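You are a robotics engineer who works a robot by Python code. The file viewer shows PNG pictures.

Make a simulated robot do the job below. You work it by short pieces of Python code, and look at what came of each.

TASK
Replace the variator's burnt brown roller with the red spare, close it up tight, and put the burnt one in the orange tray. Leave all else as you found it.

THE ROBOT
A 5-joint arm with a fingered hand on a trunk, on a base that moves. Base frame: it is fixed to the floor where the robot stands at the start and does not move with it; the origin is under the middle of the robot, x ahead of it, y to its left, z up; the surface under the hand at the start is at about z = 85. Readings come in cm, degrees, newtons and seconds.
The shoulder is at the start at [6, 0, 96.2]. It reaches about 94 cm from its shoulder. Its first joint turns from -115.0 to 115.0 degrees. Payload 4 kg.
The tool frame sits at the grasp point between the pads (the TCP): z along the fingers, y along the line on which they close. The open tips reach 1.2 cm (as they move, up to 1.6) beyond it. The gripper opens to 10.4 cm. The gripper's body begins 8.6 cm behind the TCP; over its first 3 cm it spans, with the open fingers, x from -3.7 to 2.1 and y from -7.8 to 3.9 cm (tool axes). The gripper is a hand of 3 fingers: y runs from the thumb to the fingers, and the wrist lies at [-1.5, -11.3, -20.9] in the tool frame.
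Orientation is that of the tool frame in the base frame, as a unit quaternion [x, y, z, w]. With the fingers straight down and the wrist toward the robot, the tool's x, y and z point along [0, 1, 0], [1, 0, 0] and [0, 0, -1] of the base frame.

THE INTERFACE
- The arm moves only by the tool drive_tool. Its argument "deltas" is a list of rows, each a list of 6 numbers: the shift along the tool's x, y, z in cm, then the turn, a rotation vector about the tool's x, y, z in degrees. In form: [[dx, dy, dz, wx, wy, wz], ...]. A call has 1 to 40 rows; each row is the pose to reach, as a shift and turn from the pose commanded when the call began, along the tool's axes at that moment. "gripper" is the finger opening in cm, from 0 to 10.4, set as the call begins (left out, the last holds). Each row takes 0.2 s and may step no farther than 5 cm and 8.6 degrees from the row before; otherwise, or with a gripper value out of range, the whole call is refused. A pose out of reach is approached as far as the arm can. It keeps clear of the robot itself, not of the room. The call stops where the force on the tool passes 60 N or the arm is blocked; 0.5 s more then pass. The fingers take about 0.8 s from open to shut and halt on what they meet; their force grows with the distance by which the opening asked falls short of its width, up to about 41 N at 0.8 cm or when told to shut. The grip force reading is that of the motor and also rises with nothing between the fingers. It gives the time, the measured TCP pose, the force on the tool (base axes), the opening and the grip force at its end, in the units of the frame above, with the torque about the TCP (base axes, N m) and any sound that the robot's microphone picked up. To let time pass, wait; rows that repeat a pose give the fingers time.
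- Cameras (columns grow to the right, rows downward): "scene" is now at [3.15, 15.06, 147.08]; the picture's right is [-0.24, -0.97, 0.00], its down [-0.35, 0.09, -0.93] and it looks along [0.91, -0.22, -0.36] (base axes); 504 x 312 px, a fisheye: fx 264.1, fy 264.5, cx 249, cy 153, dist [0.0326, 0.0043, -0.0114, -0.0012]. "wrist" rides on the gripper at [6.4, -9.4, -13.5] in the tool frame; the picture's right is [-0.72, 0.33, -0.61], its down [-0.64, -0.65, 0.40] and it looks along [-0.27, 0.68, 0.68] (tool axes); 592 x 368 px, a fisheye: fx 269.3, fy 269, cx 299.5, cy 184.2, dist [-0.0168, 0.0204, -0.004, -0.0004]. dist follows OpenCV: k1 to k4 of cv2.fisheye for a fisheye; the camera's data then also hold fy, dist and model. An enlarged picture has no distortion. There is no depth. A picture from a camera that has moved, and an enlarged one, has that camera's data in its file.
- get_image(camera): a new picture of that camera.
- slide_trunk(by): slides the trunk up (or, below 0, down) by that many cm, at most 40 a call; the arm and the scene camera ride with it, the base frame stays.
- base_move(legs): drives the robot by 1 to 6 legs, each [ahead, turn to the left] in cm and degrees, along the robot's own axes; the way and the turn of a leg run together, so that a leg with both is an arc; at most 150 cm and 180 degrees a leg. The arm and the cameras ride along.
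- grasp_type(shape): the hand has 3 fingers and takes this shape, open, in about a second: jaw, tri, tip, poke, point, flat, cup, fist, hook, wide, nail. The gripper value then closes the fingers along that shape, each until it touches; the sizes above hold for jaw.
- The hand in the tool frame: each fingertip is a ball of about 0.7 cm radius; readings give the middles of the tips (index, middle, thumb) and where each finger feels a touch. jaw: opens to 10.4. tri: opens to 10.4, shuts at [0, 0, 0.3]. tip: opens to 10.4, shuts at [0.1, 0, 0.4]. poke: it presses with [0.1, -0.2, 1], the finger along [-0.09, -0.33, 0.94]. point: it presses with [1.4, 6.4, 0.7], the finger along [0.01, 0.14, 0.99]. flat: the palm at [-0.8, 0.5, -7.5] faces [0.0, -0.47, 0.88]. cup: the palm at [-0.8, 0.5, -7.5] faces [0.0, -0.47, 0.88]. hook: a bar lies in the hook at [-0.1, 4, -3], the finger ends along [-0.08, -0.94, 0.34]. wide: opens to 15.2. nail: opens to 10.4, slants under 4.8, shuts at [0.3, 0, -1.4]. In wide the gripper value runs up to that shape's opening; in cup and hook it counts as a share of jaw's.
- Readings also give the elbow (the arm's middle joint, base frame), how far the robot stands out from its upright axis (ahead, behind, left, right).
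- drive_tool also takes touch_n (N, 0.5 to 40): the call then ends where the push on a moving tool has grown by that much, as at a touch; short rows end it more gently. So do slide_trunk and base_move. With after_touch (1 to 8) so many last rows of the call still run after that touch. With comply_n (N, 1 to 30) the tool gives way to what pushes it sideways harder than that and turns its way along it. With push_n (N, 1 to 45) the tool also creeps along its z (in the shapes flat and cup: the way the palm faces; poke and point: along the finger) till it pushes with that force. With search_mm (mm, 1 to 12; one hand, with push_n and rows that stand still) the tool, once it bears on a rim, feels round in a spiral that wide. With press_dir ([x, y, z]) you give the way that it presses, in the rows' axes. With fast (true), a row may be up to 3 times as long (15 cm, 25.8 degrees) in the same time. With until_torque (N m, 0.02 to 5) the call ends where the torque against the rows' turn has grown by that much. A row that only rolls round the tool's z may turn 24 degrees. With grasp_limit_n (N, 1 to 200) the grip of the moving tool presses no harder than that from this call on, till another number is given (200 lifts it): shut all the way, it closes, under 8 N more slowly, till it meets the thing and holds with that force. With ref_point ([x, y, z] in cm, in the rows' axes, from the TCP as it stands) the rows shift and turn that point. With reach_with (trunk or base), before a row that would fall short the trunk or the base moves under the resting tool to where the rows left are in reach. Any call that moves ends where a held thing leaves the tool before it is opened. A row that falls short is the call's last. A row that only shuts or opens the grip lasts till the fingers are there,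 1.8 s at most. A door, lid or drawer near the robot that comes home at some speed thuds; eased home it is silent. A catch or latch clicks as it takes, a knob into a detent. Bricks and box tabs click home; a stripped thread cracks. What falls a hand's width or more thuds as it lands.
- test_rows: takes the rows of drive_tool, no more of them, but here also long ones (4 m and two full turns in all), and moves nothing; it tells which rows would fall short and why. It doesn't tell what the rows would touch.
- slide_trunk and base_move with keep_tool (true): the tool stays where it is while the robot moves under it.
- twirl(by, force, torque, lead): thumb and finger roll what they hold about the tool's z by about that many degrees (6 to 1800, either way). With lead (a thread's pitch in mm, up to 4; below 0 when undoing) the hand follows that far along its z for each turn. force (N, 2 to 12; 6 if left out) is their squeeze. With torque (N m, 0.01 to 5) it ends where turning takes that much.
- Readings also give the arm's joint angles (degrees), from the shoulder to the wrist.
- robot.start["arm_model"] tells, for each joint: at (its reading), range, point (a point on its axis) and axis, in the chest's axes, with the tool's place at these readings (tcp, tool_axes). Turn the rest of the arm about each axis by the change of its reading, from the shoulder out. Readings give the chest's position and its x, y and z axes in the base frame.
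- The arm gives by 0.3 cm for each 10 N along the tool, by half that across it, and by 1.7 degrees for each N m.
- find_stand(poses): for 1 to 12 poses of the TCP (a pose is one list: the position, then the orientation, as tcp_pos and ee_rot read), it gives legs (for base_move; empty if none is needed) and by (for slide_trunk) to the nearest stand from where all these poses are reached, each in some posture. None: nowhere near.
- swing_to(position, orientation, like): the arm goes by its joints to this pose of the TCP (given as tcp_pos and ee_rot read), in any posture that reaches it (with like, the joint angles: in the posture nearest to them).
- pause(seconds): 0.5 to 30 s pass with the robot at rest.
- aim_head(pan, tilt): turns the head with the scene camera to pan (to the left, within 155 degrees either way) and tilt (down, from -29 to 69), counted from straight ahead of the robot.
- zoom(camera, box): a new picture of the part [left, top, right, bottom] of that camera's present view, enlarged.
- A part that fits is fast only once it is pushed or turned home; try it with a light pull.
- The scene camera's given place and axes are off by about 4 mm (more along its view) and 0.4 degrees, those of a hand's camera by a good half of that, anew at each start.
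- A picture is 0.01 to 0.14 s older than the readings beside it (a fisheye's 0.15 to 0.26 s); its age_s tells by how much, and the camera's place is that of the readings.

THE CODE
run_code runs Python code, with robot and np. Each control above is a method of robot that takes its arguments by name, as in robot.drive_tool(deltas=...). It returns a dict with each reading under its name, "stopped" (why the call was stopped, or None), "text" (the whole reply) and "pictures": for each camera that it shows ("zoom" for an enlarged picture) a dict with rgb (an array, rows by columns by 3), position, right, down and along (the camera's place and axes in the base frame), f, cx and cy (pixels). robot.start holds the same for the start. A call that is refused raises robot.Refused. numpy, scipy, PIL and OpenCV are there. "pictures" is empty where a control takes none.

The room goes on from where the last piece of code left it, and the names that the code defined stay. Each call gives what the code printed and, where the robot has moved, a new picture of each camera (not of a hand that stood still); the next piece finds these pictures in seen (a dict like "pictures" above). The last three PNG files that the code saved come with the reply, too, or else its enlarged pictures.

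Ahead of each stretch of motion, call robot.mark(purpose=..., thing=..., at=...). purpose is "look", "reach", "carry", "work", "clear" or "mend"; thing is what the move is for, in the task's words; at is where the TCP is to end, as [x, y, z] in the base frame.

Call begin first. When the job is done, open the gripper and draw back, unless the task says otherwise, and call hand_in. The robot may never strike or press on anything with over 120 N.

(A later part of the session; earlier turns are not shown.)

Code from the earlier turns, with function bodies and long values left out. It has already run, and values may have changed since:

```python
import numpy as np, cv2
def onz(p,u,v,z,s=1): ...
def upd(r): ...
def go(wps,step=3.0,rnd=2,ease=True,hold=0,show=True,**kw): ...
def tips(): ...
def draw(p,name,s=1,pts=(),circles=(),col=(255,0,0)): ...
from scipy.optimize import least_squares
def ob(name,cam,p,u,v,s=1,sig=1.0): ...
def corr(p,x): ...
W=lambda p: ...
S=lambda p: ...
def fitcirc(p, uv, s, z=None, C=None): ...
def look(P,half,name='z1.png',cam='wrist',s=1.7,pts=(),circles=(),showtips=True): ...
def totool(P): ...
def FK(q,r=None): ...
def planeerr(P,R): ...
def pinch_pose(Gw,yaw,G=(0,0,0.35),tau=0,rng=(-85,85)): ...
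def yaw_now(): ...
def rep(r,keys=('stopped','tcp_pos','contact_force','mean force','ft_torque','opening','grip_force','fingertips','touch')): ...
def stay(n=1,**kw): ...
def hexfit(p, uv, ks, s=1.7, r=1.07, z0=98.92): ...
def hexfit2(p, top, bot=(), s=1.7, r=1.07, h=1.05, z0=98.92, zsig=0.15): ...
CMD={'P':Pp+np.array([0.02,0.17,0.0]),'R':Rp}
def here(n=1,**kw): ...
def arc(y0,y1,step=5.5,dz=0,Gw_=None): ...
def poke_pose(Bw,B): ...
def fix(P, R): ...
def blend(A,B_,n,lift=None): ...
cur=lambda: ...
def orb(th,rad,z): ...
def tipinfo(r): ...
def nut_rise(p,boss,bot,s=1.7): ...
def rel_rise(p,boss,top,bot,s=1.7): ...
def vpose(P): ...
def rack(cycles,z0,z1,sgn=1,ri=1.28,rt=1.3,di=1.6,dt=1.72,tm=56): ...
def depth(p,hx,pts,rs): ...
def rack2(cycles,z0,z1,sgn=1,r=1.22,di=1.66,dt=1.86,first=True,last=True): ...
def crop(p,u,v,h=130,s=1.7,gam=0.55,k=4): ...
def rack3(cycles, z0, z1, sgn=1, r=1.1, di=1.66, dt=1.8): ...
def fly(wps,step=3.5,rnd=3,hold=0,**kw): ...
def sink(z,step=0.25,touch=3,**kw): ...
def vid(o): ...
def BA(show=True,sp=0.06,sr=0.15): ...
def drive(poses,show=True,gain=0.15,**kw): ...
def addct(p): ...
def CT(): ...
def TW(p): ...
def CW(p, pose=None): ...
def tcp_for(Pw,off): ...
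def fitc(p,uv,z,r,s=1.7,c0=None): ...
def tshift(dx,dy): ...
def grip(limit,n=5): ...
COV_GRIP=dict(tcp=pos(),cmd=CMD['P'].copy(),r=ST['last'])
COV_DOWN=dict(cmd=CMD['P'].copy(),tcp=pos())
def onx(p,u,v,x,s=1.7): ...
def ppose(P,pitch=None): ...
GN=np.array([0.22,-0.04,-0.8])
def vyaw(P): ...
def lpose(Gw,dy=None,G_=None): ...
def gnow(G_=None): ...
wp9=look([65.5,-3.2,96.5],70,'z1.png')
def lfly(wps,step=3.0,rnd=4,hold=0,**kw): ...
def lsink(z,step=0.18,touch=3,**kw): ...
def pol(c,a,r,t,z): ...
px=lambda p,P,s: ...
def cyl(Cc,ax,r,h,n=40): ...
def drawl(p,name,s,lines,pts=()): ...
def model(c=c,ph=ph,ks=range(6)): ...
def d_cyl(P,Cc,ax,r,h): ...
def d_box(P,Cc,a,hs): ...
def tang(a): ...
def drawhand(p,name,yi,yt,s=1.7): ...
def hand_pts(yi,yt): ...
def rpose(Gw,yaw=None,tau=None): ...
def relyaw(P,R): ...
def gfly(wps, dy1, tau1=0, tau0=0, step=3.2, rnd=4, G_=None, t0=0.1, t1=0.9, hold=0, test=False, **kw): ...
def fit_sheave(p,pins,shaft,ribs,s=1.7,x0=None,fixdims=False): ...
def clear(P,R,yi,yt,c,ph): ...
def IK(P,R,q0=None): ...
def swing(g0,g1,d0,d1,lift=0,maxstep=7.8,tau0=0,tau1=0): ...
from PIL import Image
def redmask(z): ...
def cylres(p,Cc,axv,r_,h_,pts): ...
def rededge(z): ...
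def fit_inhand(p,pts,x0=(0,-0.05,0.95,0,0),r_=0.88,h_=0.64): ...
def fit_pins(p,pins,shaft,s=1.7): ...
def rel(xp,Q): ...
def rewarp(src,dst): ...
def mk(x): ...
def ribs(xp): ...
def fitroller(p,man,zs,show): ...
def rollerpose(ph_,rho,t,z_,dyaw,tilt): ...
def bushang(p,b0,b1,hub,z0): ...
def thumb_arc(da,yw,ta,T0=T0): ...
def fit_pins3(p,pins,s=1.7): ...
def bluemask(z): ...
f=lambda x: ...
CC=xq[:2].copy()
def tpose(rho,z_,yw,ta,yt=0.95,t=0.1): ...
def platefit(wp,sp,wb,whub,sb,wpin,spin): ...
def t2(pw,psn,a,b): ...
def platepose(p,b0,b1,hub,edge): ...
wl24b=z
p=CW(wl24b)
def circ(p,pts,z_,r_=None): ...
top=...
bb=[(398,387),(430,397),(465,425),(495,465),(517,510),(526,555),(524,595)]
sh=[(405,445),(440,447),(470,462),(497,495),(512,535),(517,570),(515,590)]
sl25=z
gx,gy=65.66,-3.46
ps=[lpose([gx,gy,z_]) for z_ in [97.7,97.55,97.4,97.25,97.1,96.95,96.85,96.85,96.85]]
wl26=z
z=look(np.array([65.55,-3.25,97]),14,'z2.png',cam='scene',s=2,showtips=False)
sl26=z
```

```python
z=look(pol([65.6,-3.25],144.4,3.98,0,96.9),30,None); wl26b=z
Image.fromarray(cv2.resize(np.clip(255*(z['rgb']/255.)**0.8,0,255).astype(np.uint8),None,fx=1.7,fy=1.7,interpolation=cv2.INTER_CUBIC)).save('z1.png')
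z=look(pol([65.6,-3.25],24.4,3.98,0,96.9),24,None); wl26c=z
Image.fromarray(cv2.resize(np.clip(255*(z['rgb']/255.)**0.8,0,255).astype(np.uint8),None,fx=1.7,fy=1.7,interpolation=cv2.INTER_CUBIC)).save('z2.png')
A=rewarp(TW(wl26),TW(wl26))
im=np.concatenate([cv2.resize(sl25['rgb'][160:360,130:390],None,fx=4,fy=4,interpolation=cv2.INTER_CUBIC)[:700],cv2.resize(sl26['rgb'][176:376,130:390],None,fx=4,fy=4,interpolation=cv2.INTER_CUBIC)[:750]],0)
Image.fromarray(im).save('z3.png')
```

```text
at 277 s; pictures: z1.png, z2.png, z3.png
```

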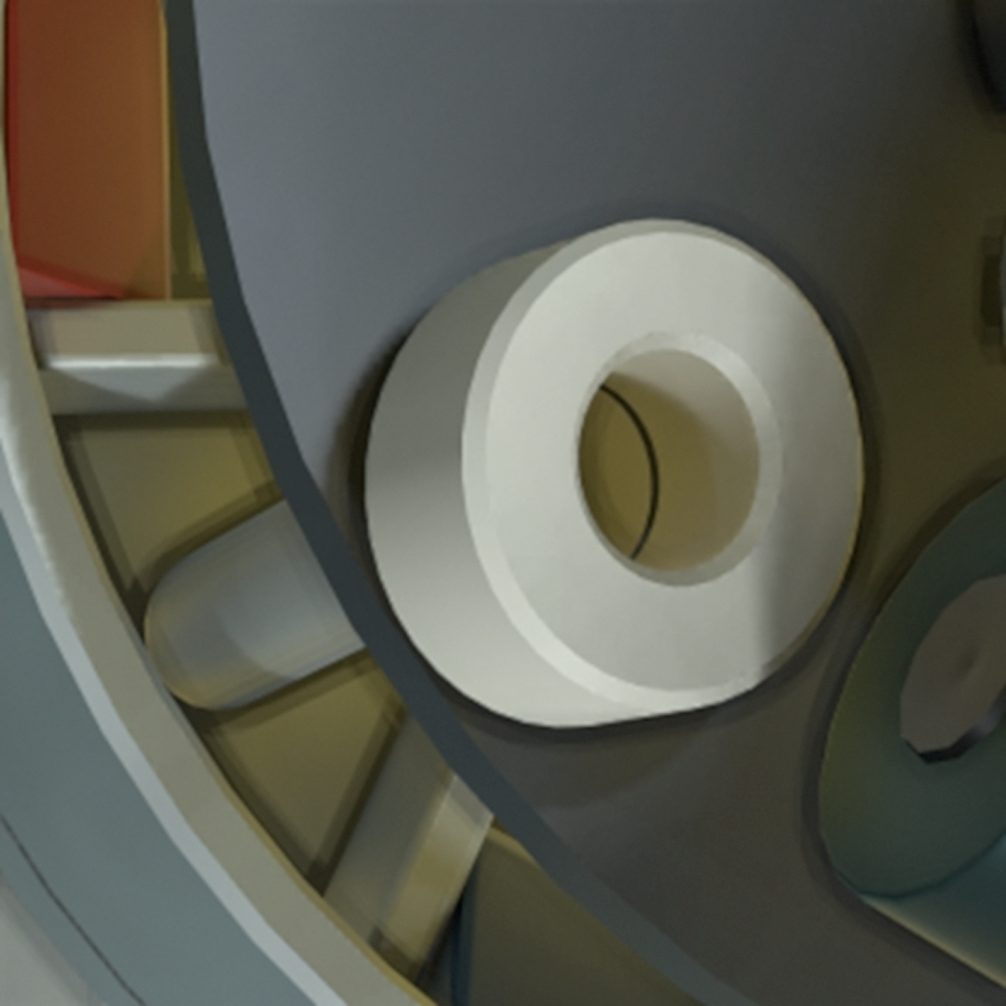

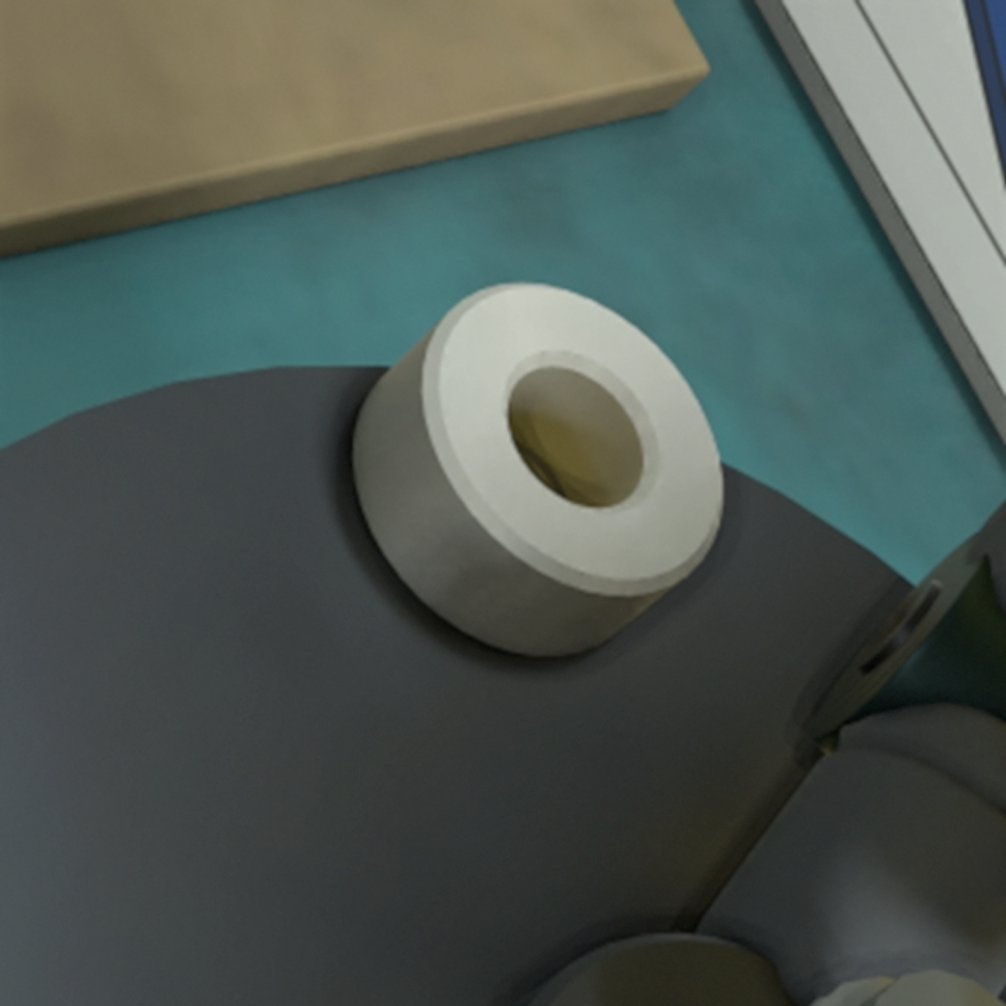

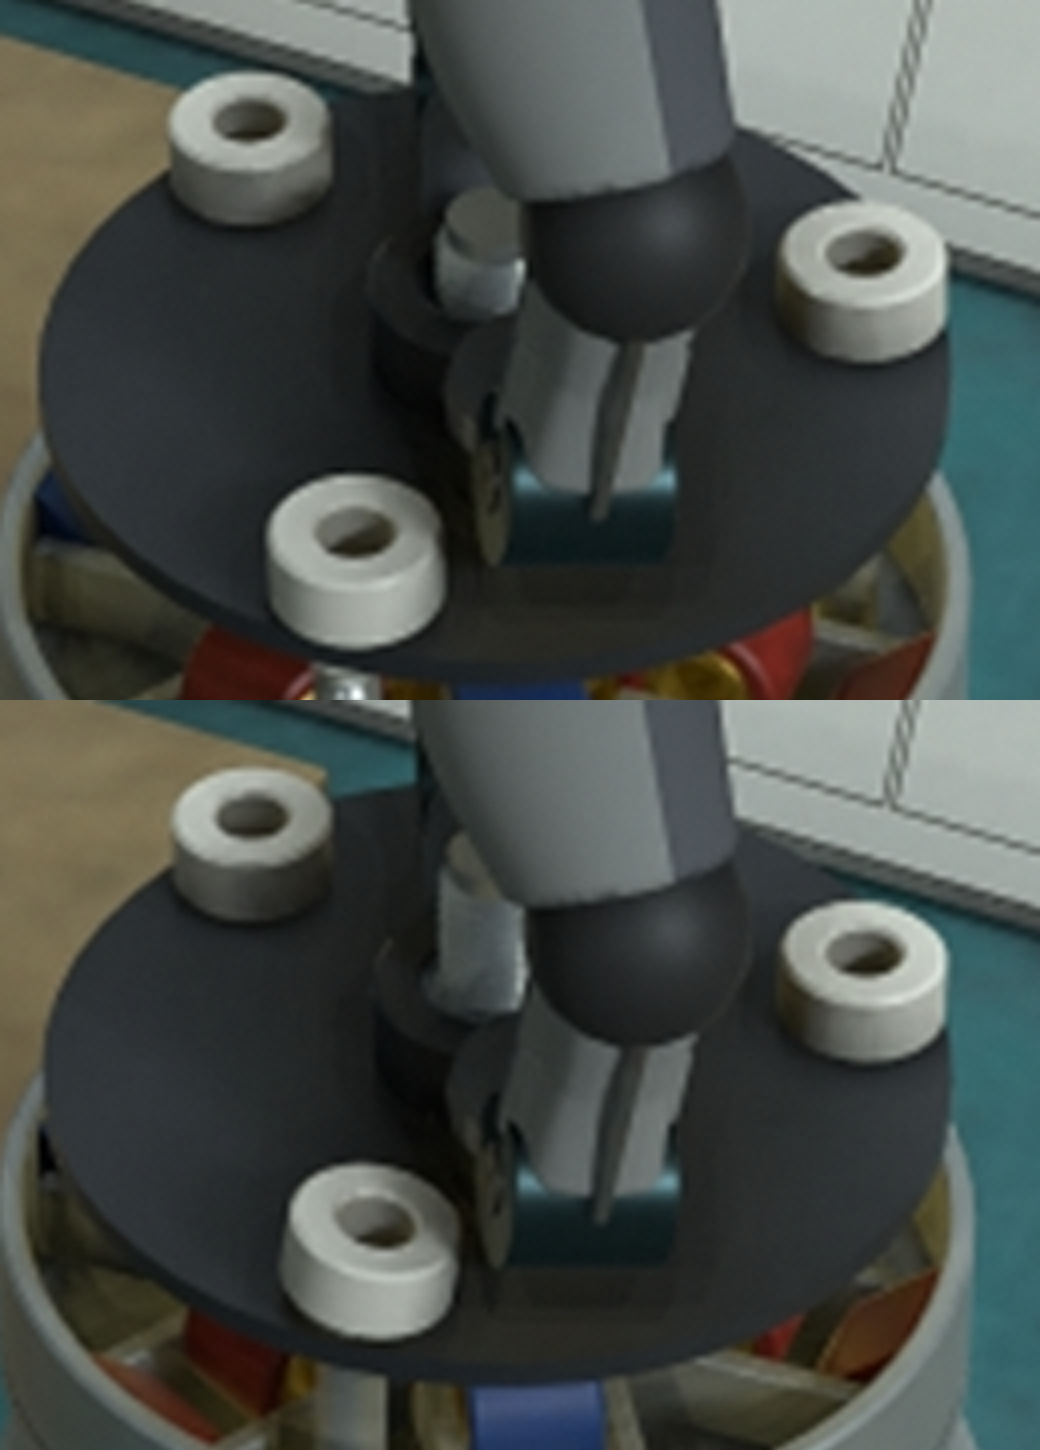

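```python
gx,gy=65.66,-3.35; g0=gnow()
ps=[lpose([65.65,-3.40,96.95],-5.7),lpose([gx,gy,96.92],-6.1)]+[lpose([gx,gy,z_],-6.1) for z_ in [96.8,96.68,96.55,96.55,96.55]]
r=drive(ps,touch_n=3.5,gain=0)
print(gnow())
z=look(np.array([65.55,-3.25,96.8]),110,'z1.png',showtips=False); wl27=z
z=look(np.array([65.55,-3.25,97]),14,'z2.png',cam='scene',s=2,showtips=False); sl27=z
```

```text
err [-0.08 -0.1   0.22] [-0.02 -0.03  0.1 ]
t 278.1 yaw -10.8 {'tcp_pos': [65.59, -3.62, 95.96], 'contact_force': [-1.0, -1.3, -1.4], 'mean force': [-0.73, -0.65, -1.82], 'ft_torque': [-0.02, -0.02, -0.01], 'opening': 1.72, 'grip_force': 13.6, 'fingertips': [[0.34, 1.6, -1.3], [-0.89, -0.28, -5.92], [0.34, -1.79, -1.32]], 'touch': [[0.04, 1.16, -1.01], None, [0.05, -1.28, -1.13]]} []
[65.66 -3.35 96.55]
at 278 s; pictures: scene, wrist, z1.png, z2.png
```

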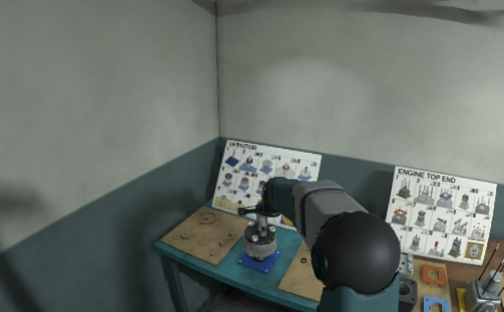

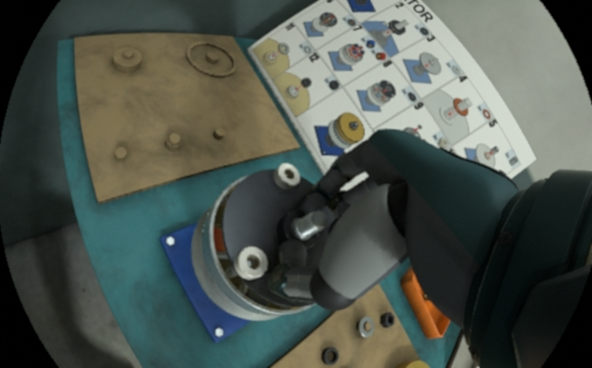

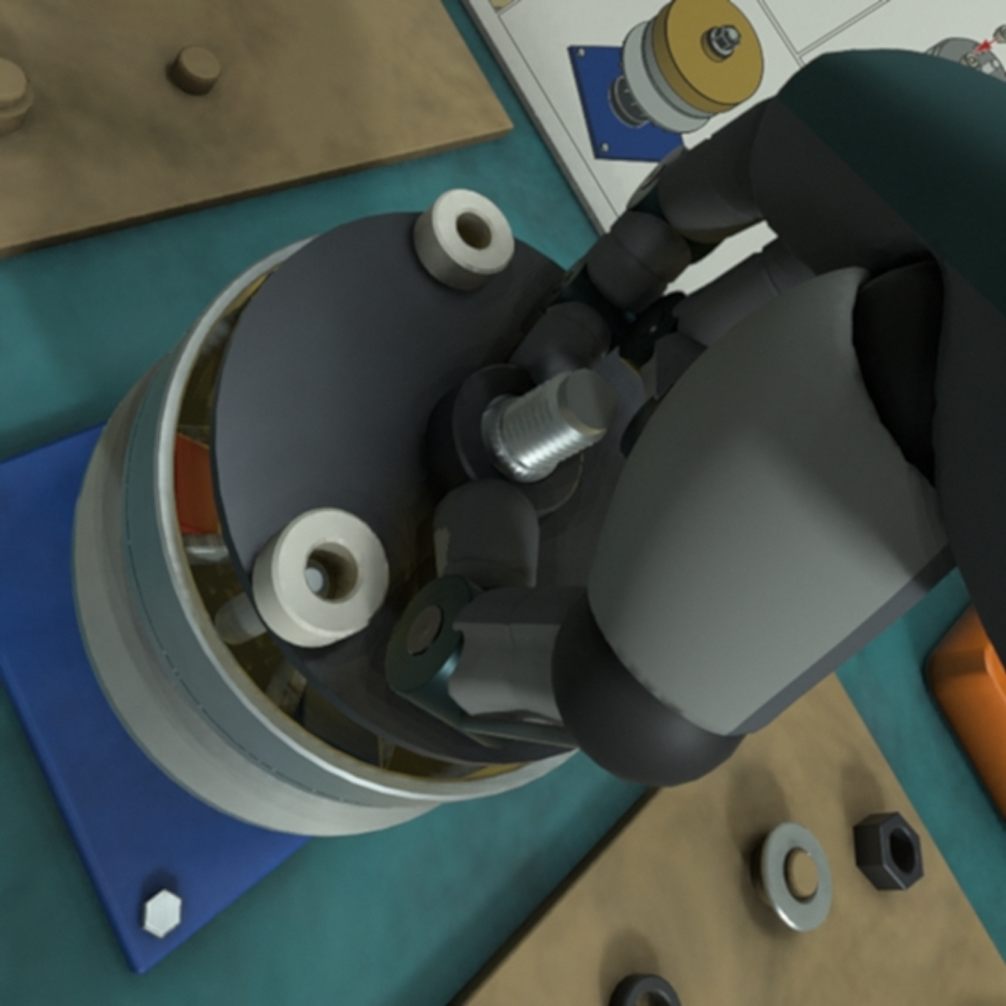

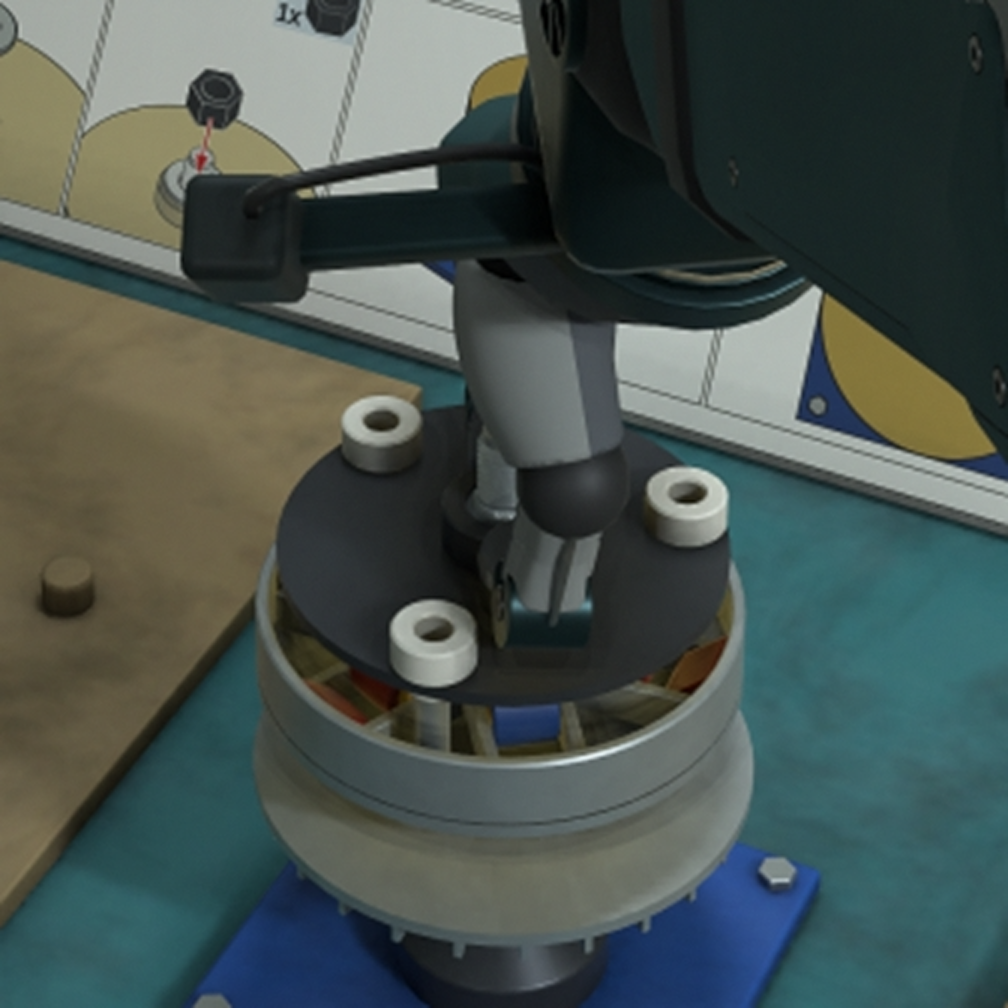

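```python
gx,gy=65.63,-3.37
ps=[lpose([gx,gy,z_],-6.1) for z_ in [96.35,96.15,96.0,95.87,95.75,95.63,95.52,95.42]]
r=drive(ps,touch_n=3.5,gain=0)
print(gnow())
z=look(np.array([65.55,-3.25,96.3]),110,'z1.png',showtips=False); wl28=z
z=look(np.array([65.55,-3.25,97]),14,'z2.png',cam='scene',s=2,showtips=False); sl28=z
draw(wp9,'z3.png',1.7)
```

```text
cmd [65.64 -3.54 95.18]
t 280.2 yaw -10.8 {'stopped': "stopped in row 8: the force on the tool changed by as much as was asked; the commanded pose now lies on the row's line, as far along as the tool got", 'tcp_pos': [65.55, -3.44, 95.18], 'contact_force': [-0.3, -0.9, -2.4], 'ft_torque': [0.03, -0.03, 0.01], 'opening': 1.73, 'grip_force': 14.0, 'fingertips': [[0.34, 1.6, -1.3], [-0.89, -0.28, -5.92], [0.17, -1.93, -1.44]], 'touch': [[-0.02, 1.04, -0.93], None, [0.03, -1.28, -1.01]]} []
[65.63 -3.37 95.99]
at 280 s; pictures: scene, wrist, z1.png, z2.png, z3.png
```

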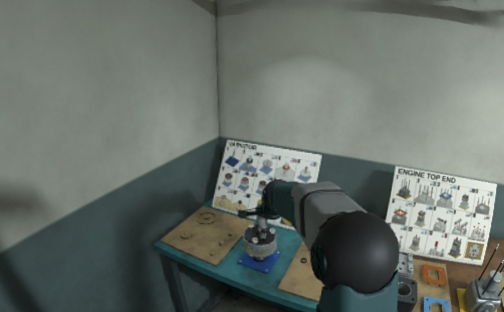

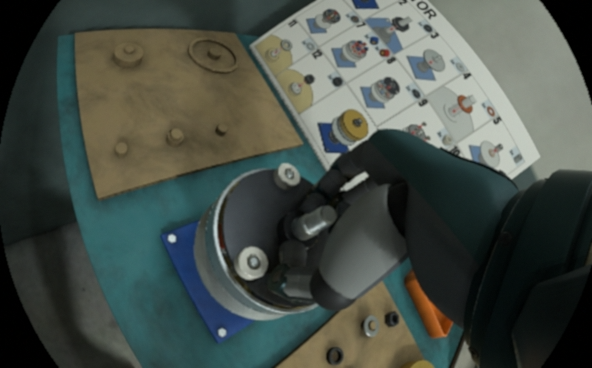

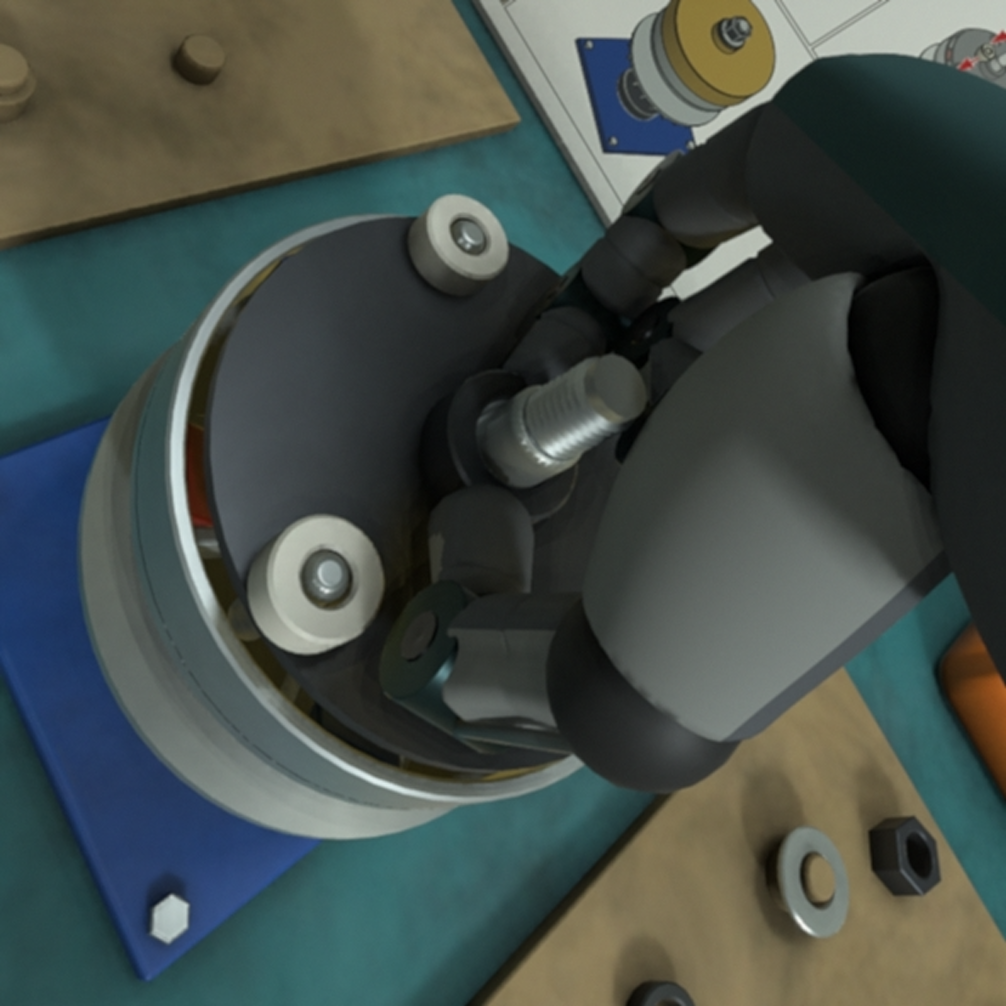

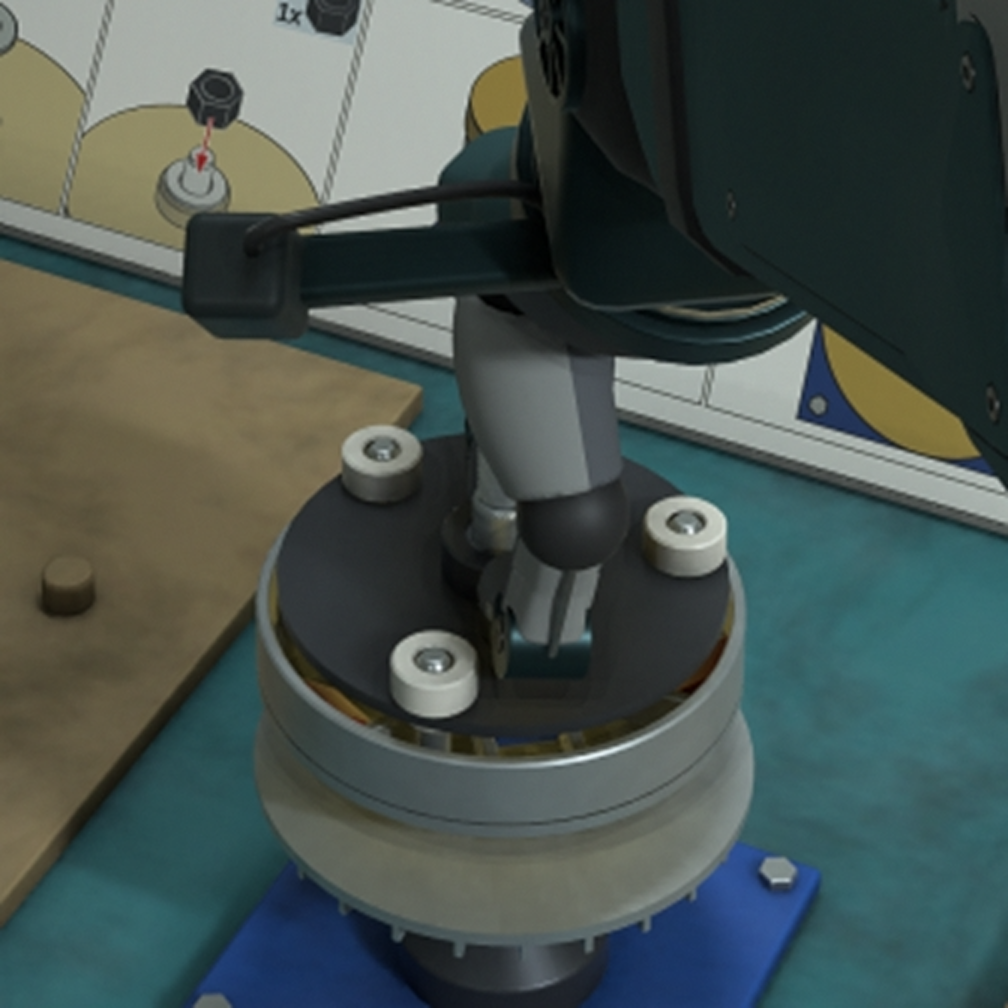

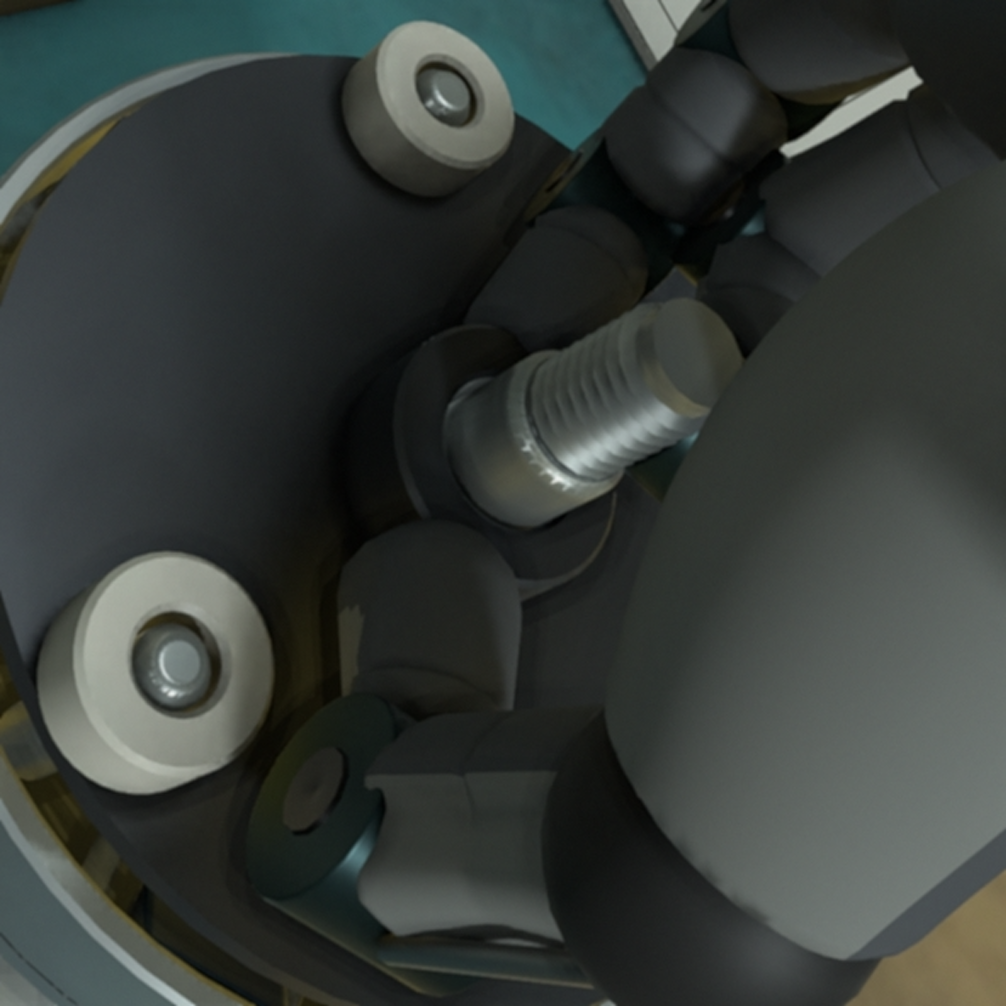

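```python
g0=gnow()
robot.mark(purpose='clear',thing='ramp plate',at=[float(v) for v in lpose([g0[0],g0[1],101.5],-6.1)[0]])
ps=[lpose(g0,-6.1)]*2+[lpose([g0[0],g0[1]-0.02,z_],-6.1) for z_ in (96.3,97.0,98.0,99.2,100.5)]
r=drive(ps,gripper=2.75,gain=0)
Pend,Rend=vpose([54.98,-32.53,94.0])
robot.mark(purpose='reach',thing='variator cover',at=[54.98,-32.53,87.1])
g1=gnow()
ge=Pend+Rend.apply(GN)
r=gfly([g1+[-0.3,-0.8,2.0],[59.5,-19,102.3],[55.3,-31,98.5],ge],0,step=3.3,rnd=4,G_=GN)
r=upd(robot.grasp_type(shape='wide')); rep(r)
z=look(np.r_[CC,96],14,'z2.png',cam='scene',s=2,showtips=False); sl29=z
z=look(np.array([54.7,-32.5,87.5]),110,'z1.png',showtips=False); wl29=z
print(COV_DOWN['cmd'],COV_GRIP.keys())
```

```text
err [-0.16  0.04 -0.08] [-0.01 -0.03 -0.08]
t 282.7 yaw -10.6 {'tcp_pos': [65.48, -3.52, 99.61], 'contact_force': [0.7, 0.2, -0.2], 'ft_torque': [0.0, 0.0, 0.01], 'opening': 2.82, 'grip_force': 0.1, 'fingertips': [[0.24, 2.08, -1.41], [-0.97, -0.42, -4.68], [0.16, -2.32, -1.52]]} []
   err [-0.05 -0.03 -0.28] [0.15 0.11 0.21]
t 286.2 yaw -35.0 {'tcp_pos': [54.93, -32.56, 93.72], 'contact_force': [0.1, -0.4, -0.3], 'ft_torque': [-0.03, -0.05, -0.02], 'opening': 2.83, 'grip_force': 0.1, 'fingertips': [[0.24, 2.08, -1.41], [-0.97, -0.42, -4.68], [0.16, -2.32, -1.52]]} []
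t 287.1 yaw -35.0 {'tcp_pos': [54.92, -32.56, 93.77], 'contact_force': [0.1, -0.9, 0.1], 'ft_torque': [-0.05, -0.01, 0.0], 'opening': 14.82, 'grip_force': 0.0, 'fingertips': [[0.5, 8.14, -1.48], [-1.12, 7.71, -1.07], [-0.14, -8.23, -1.28]]} []
[ 54.98 -32.53  87.09] dict_keys(['tcp', 'cmd', 'r'])
at 287 s; pictures: scene, wrist, z2.png, z1.png
```

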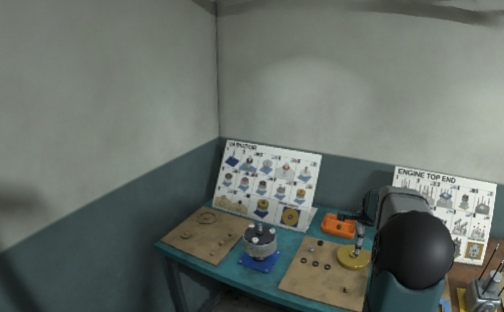

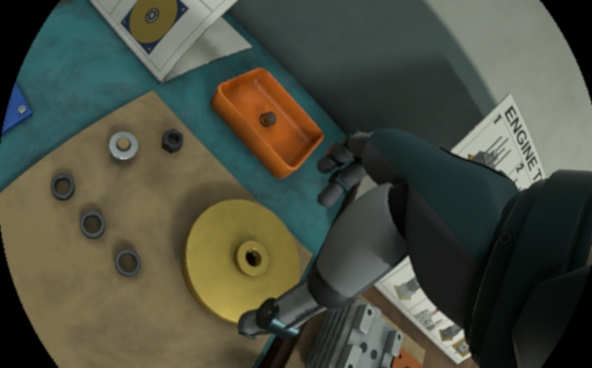

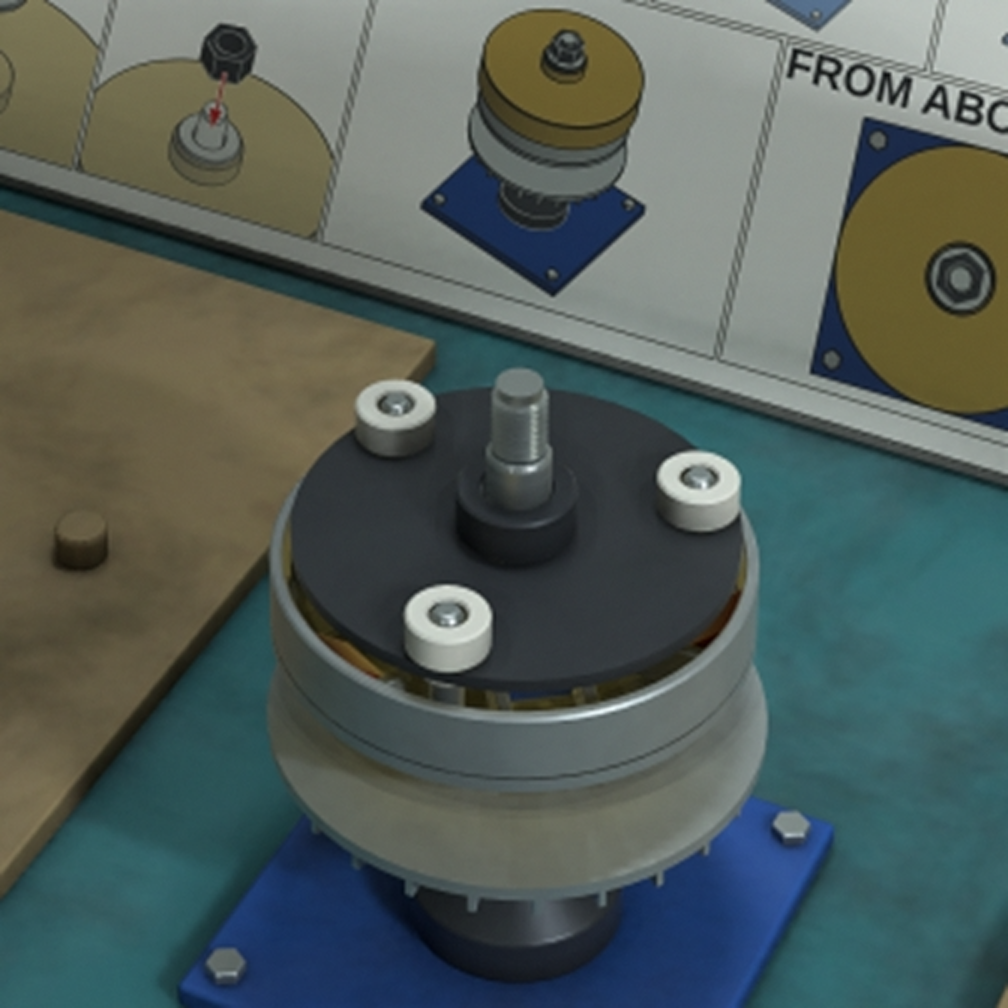

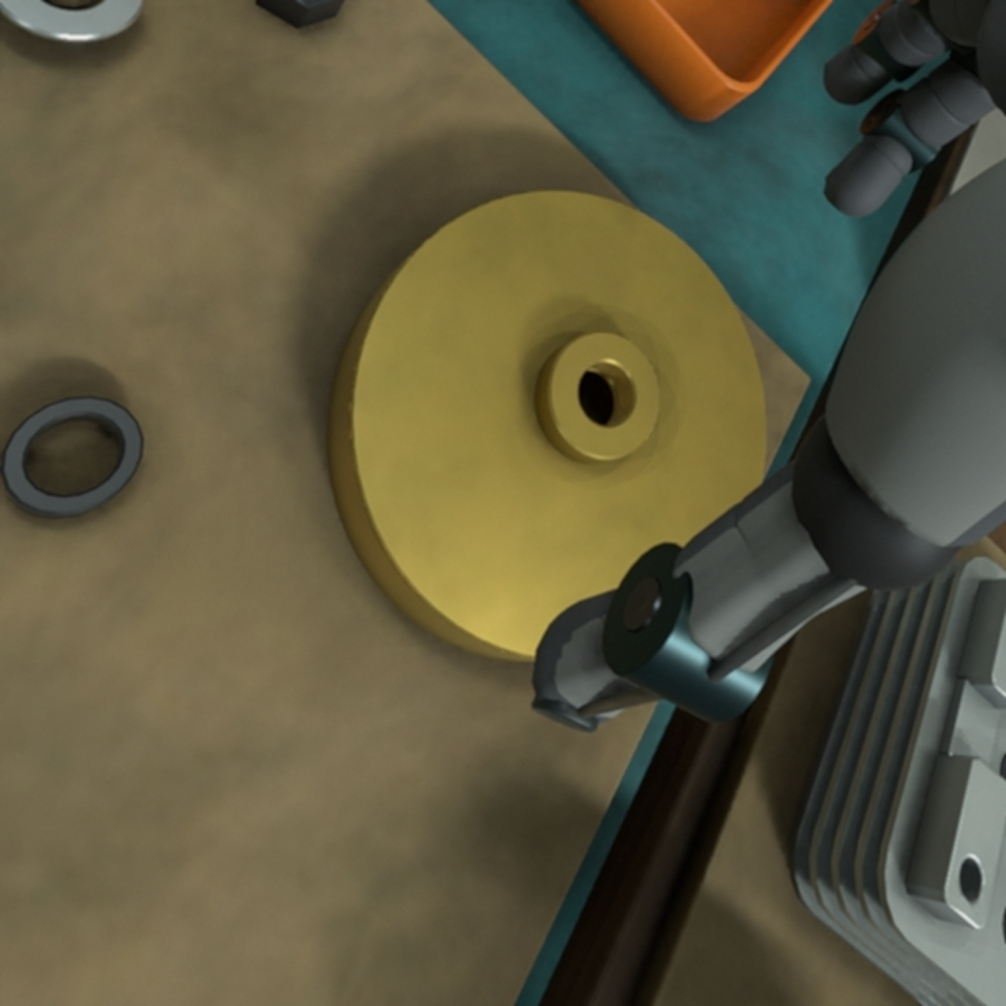

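```python
p=CW(wl29)
edge=[(353,410),(362,345),(395,275),(450,222),(540,190),(620,202),(690,245),(745,325),(767,420),(370,505),(420,585),(490,642)]
for zt in (87.6,87.8,88.0): print(zt,circ(p,edge,zt),onz(p,605,393,zt+0.7,1.7))
print(COV_GRIP['r']['text'][:420]); print(COV_DOWN)
```

```text
87.6 (array([35523.85, 18838.27, 40175.01]), np.float64(4.855)) [ 54.69 -32.5   88.3 ]
87.8 (array([32899.59, 17442.51, 37202.66]), np.float64(4.807)) [ 54.65 -32.39  88.5 ]
88.0 (array([29619.52, 15697.22, 33487.16]), np.float64(4.758)) [ 54.61 -32.27  88.7 ]
t: 121.0
tcp_pos: [65.64, -3.23, 96.02]
ee_rot: [0.734, 0.679, -0.001, 0.001]
contact_force: [2.0, -0.3, 2.2]
mean force: [0.9, -0.07, 0.85]
ft_torque: [-0.01, 0.0, 0.0]
opening: 10.82
grip_force: 15.9
shape: wide
fingertips: [[0.62, 5.92, 0.29], [-1.12, 5.6, 0.38], [0.01, -6.23, 0.03]]
touch: [[0.57, 5.18, -0.58], [-1.09, 5.26, 0.44], [-0.05, -5.73, -0.46]]
joint angles: [4.5, 18.3, 0.0, 94.5, 0.0, 30.2, -0.1]
elbow
{'cmd': array([ 54.98, -32.53,  87.09]), 'tcp': array([ 55.06, -32.52,  87.09])}
at 287 s; pictures: none, as the robot has not moved
```

```python
r=drive([vpose([54.96,-32.55,z_]) for z_ in (93.3,92.0,90.6,89.4,88.5)],gripper=12.6,gain=0.1)
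r=sink(87.1,step=0.4,touch=3)
if not r['stopped']: r=grip(16,4)
COV2={'cmd':CMD['P'].copy()}
z=look(np.array([54.7,-32.5,87.9]),130,'z1.png',showtips=False); wl30=z
```

```text
err [-0.04  0.21 -0.13] [ 0.15 -0.05 -0.02]
t 288.6 yaw -35.0 {'tcp_pos': [54.92, -32.34, 88.37], 'contact_force': [-0.1, 0.0, -0.9], 'ft_torque': [0.03, -0.01, -0.02], 'opening': 12.68, 'grip_force': 0.0, 'fingertips': [[0.6, 6.85, -0.38], [-1.1, 7.06, -0.31], [0.01, -7.02, -0.44]]} []
   err [-0.16  0.11 -0.16] [ 0.11 -0.2  -0.01]
t 289.9 yaw -35.0 {'tcp_pos': [54.8, -32.42, 86.94], 'contact_force': [0.2, 0.3, 0.1], 'ft_torque': [0.01, 0.0, -0.02], 'opening': 12.61, 'grip_force': 0.1, 'fingertips': [[0.61, 7.06, -0.36], [-1.08, 6.96, -0.2], [0.01, -7.02, -0.44]]} []
   err [-0.17  0.17  0.02] [ 0.3  -0.08 -0.01]
t 291.8 yaw -35.0 {'tcp_pos': [54.77, -32.35, 87.1], 'contact_force': [-1.3, 0.3, 2.4], 'mean force': [0.13, 0.0, 0.79], 'ft_torque': [0.13, 0.2, 0.01], 'opening': 10.48, 'grip_force': 16.3, 'fingertips': [[0.6, 5.65, 0.22], [-1.03, 5.6, 0.37], [-0.02, -6.32, -0.1]], 'touch': [[0.62, 5.02, -0.46], [-1.0, 5.05, 0.47], [0.0, -5.78, -0.42]]} []
at 292 s; pictures: scene, wrist, z1.png
```

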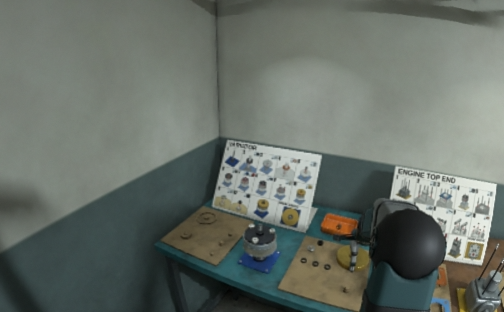

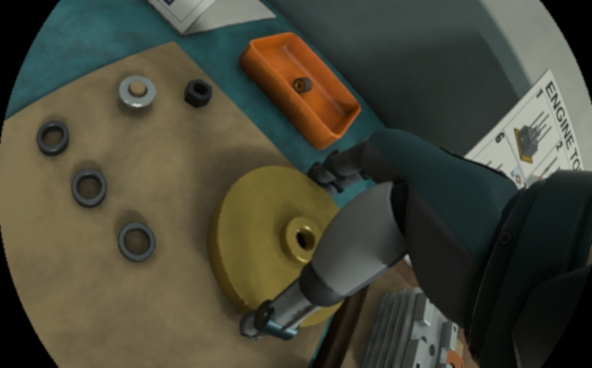

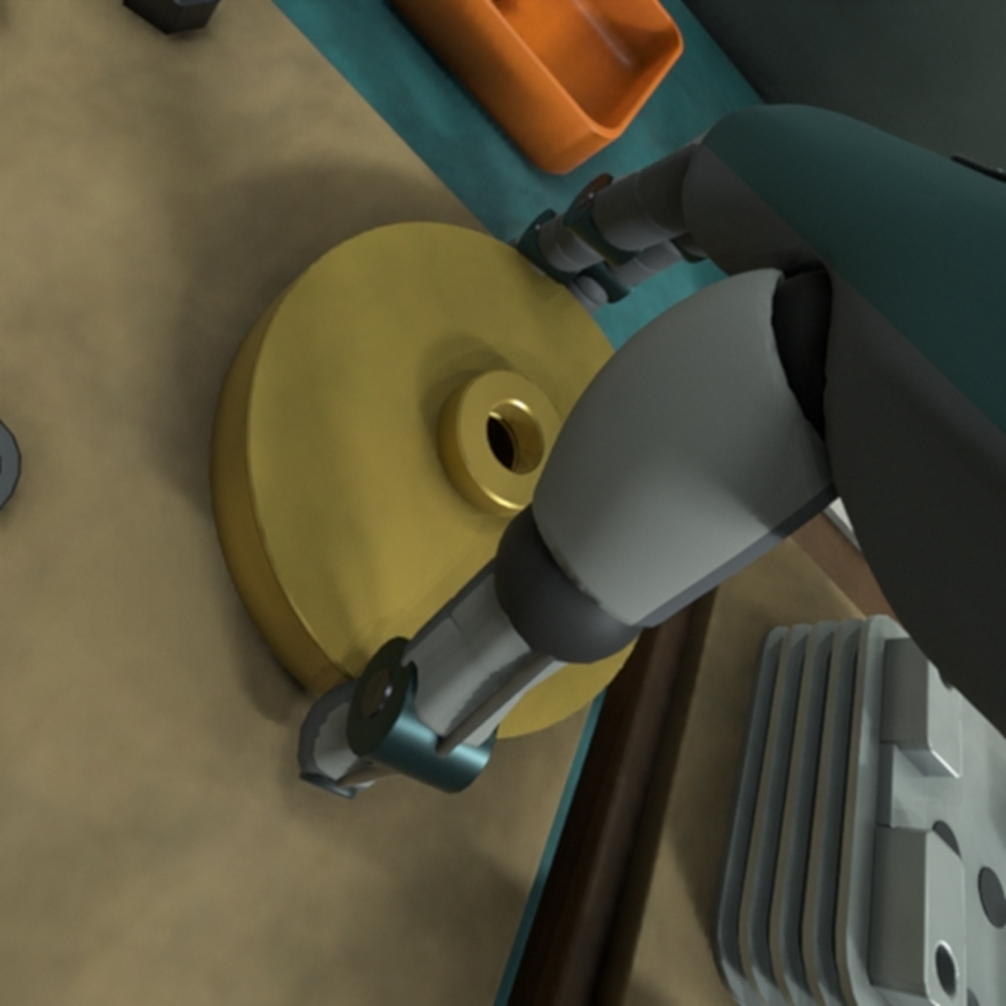

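```python
P0=CMD['P'].copy()
robot.mark(purpose='carry',thing='variator cover',at=[65.75,-3.25,96.05])
r=fly([P0+[0,0,6],[59.5,-20,102.4],[65.4,-4.4,102.4],[65.8,-3.25,101.3]],step=2.8,rnd=5,hold=2)
z=look(np.array([65.6,-3.25,101]),130,'z1.png',showtips=False); wl31=z
z=look(np.array([65.55,-3.25,99]),14,'z2.png',cam='scene',s=2,showtips=False); sl31=z
z=look(CMD['P']+[-0.3,0,1.4],30,'z3.png',showtips=False); wl31b=z
```

```text
err [ 0.05 -0.14 -0.04] [-0.08  0.08  0.3 ]
t 296.8 yaw -4.8 {'tcp_pos': [65.85, -3.39, 101.26], 'contact_force': [-0.4, -0.4, -0.9], 'mean force': [0.15, 0.35, -1.48], 'ft_torque': [-0.03, -0.03, 0.03], 'opening': 10.34, 'grip_force': 16.5, 'fingertips': [[0.62, 5.5, 0.34], [-1.08, 5.43, 0.37], [0.13, -6.39, -0.14]], 'touch': [[0.57, 4.96, -0.48], [-1.05, 4.92, 0.41], [-0.03, -5.88, -0.35]]} []
at 297 s; pictures: scene, wrist, z1.png, z2.png, z3.png
```

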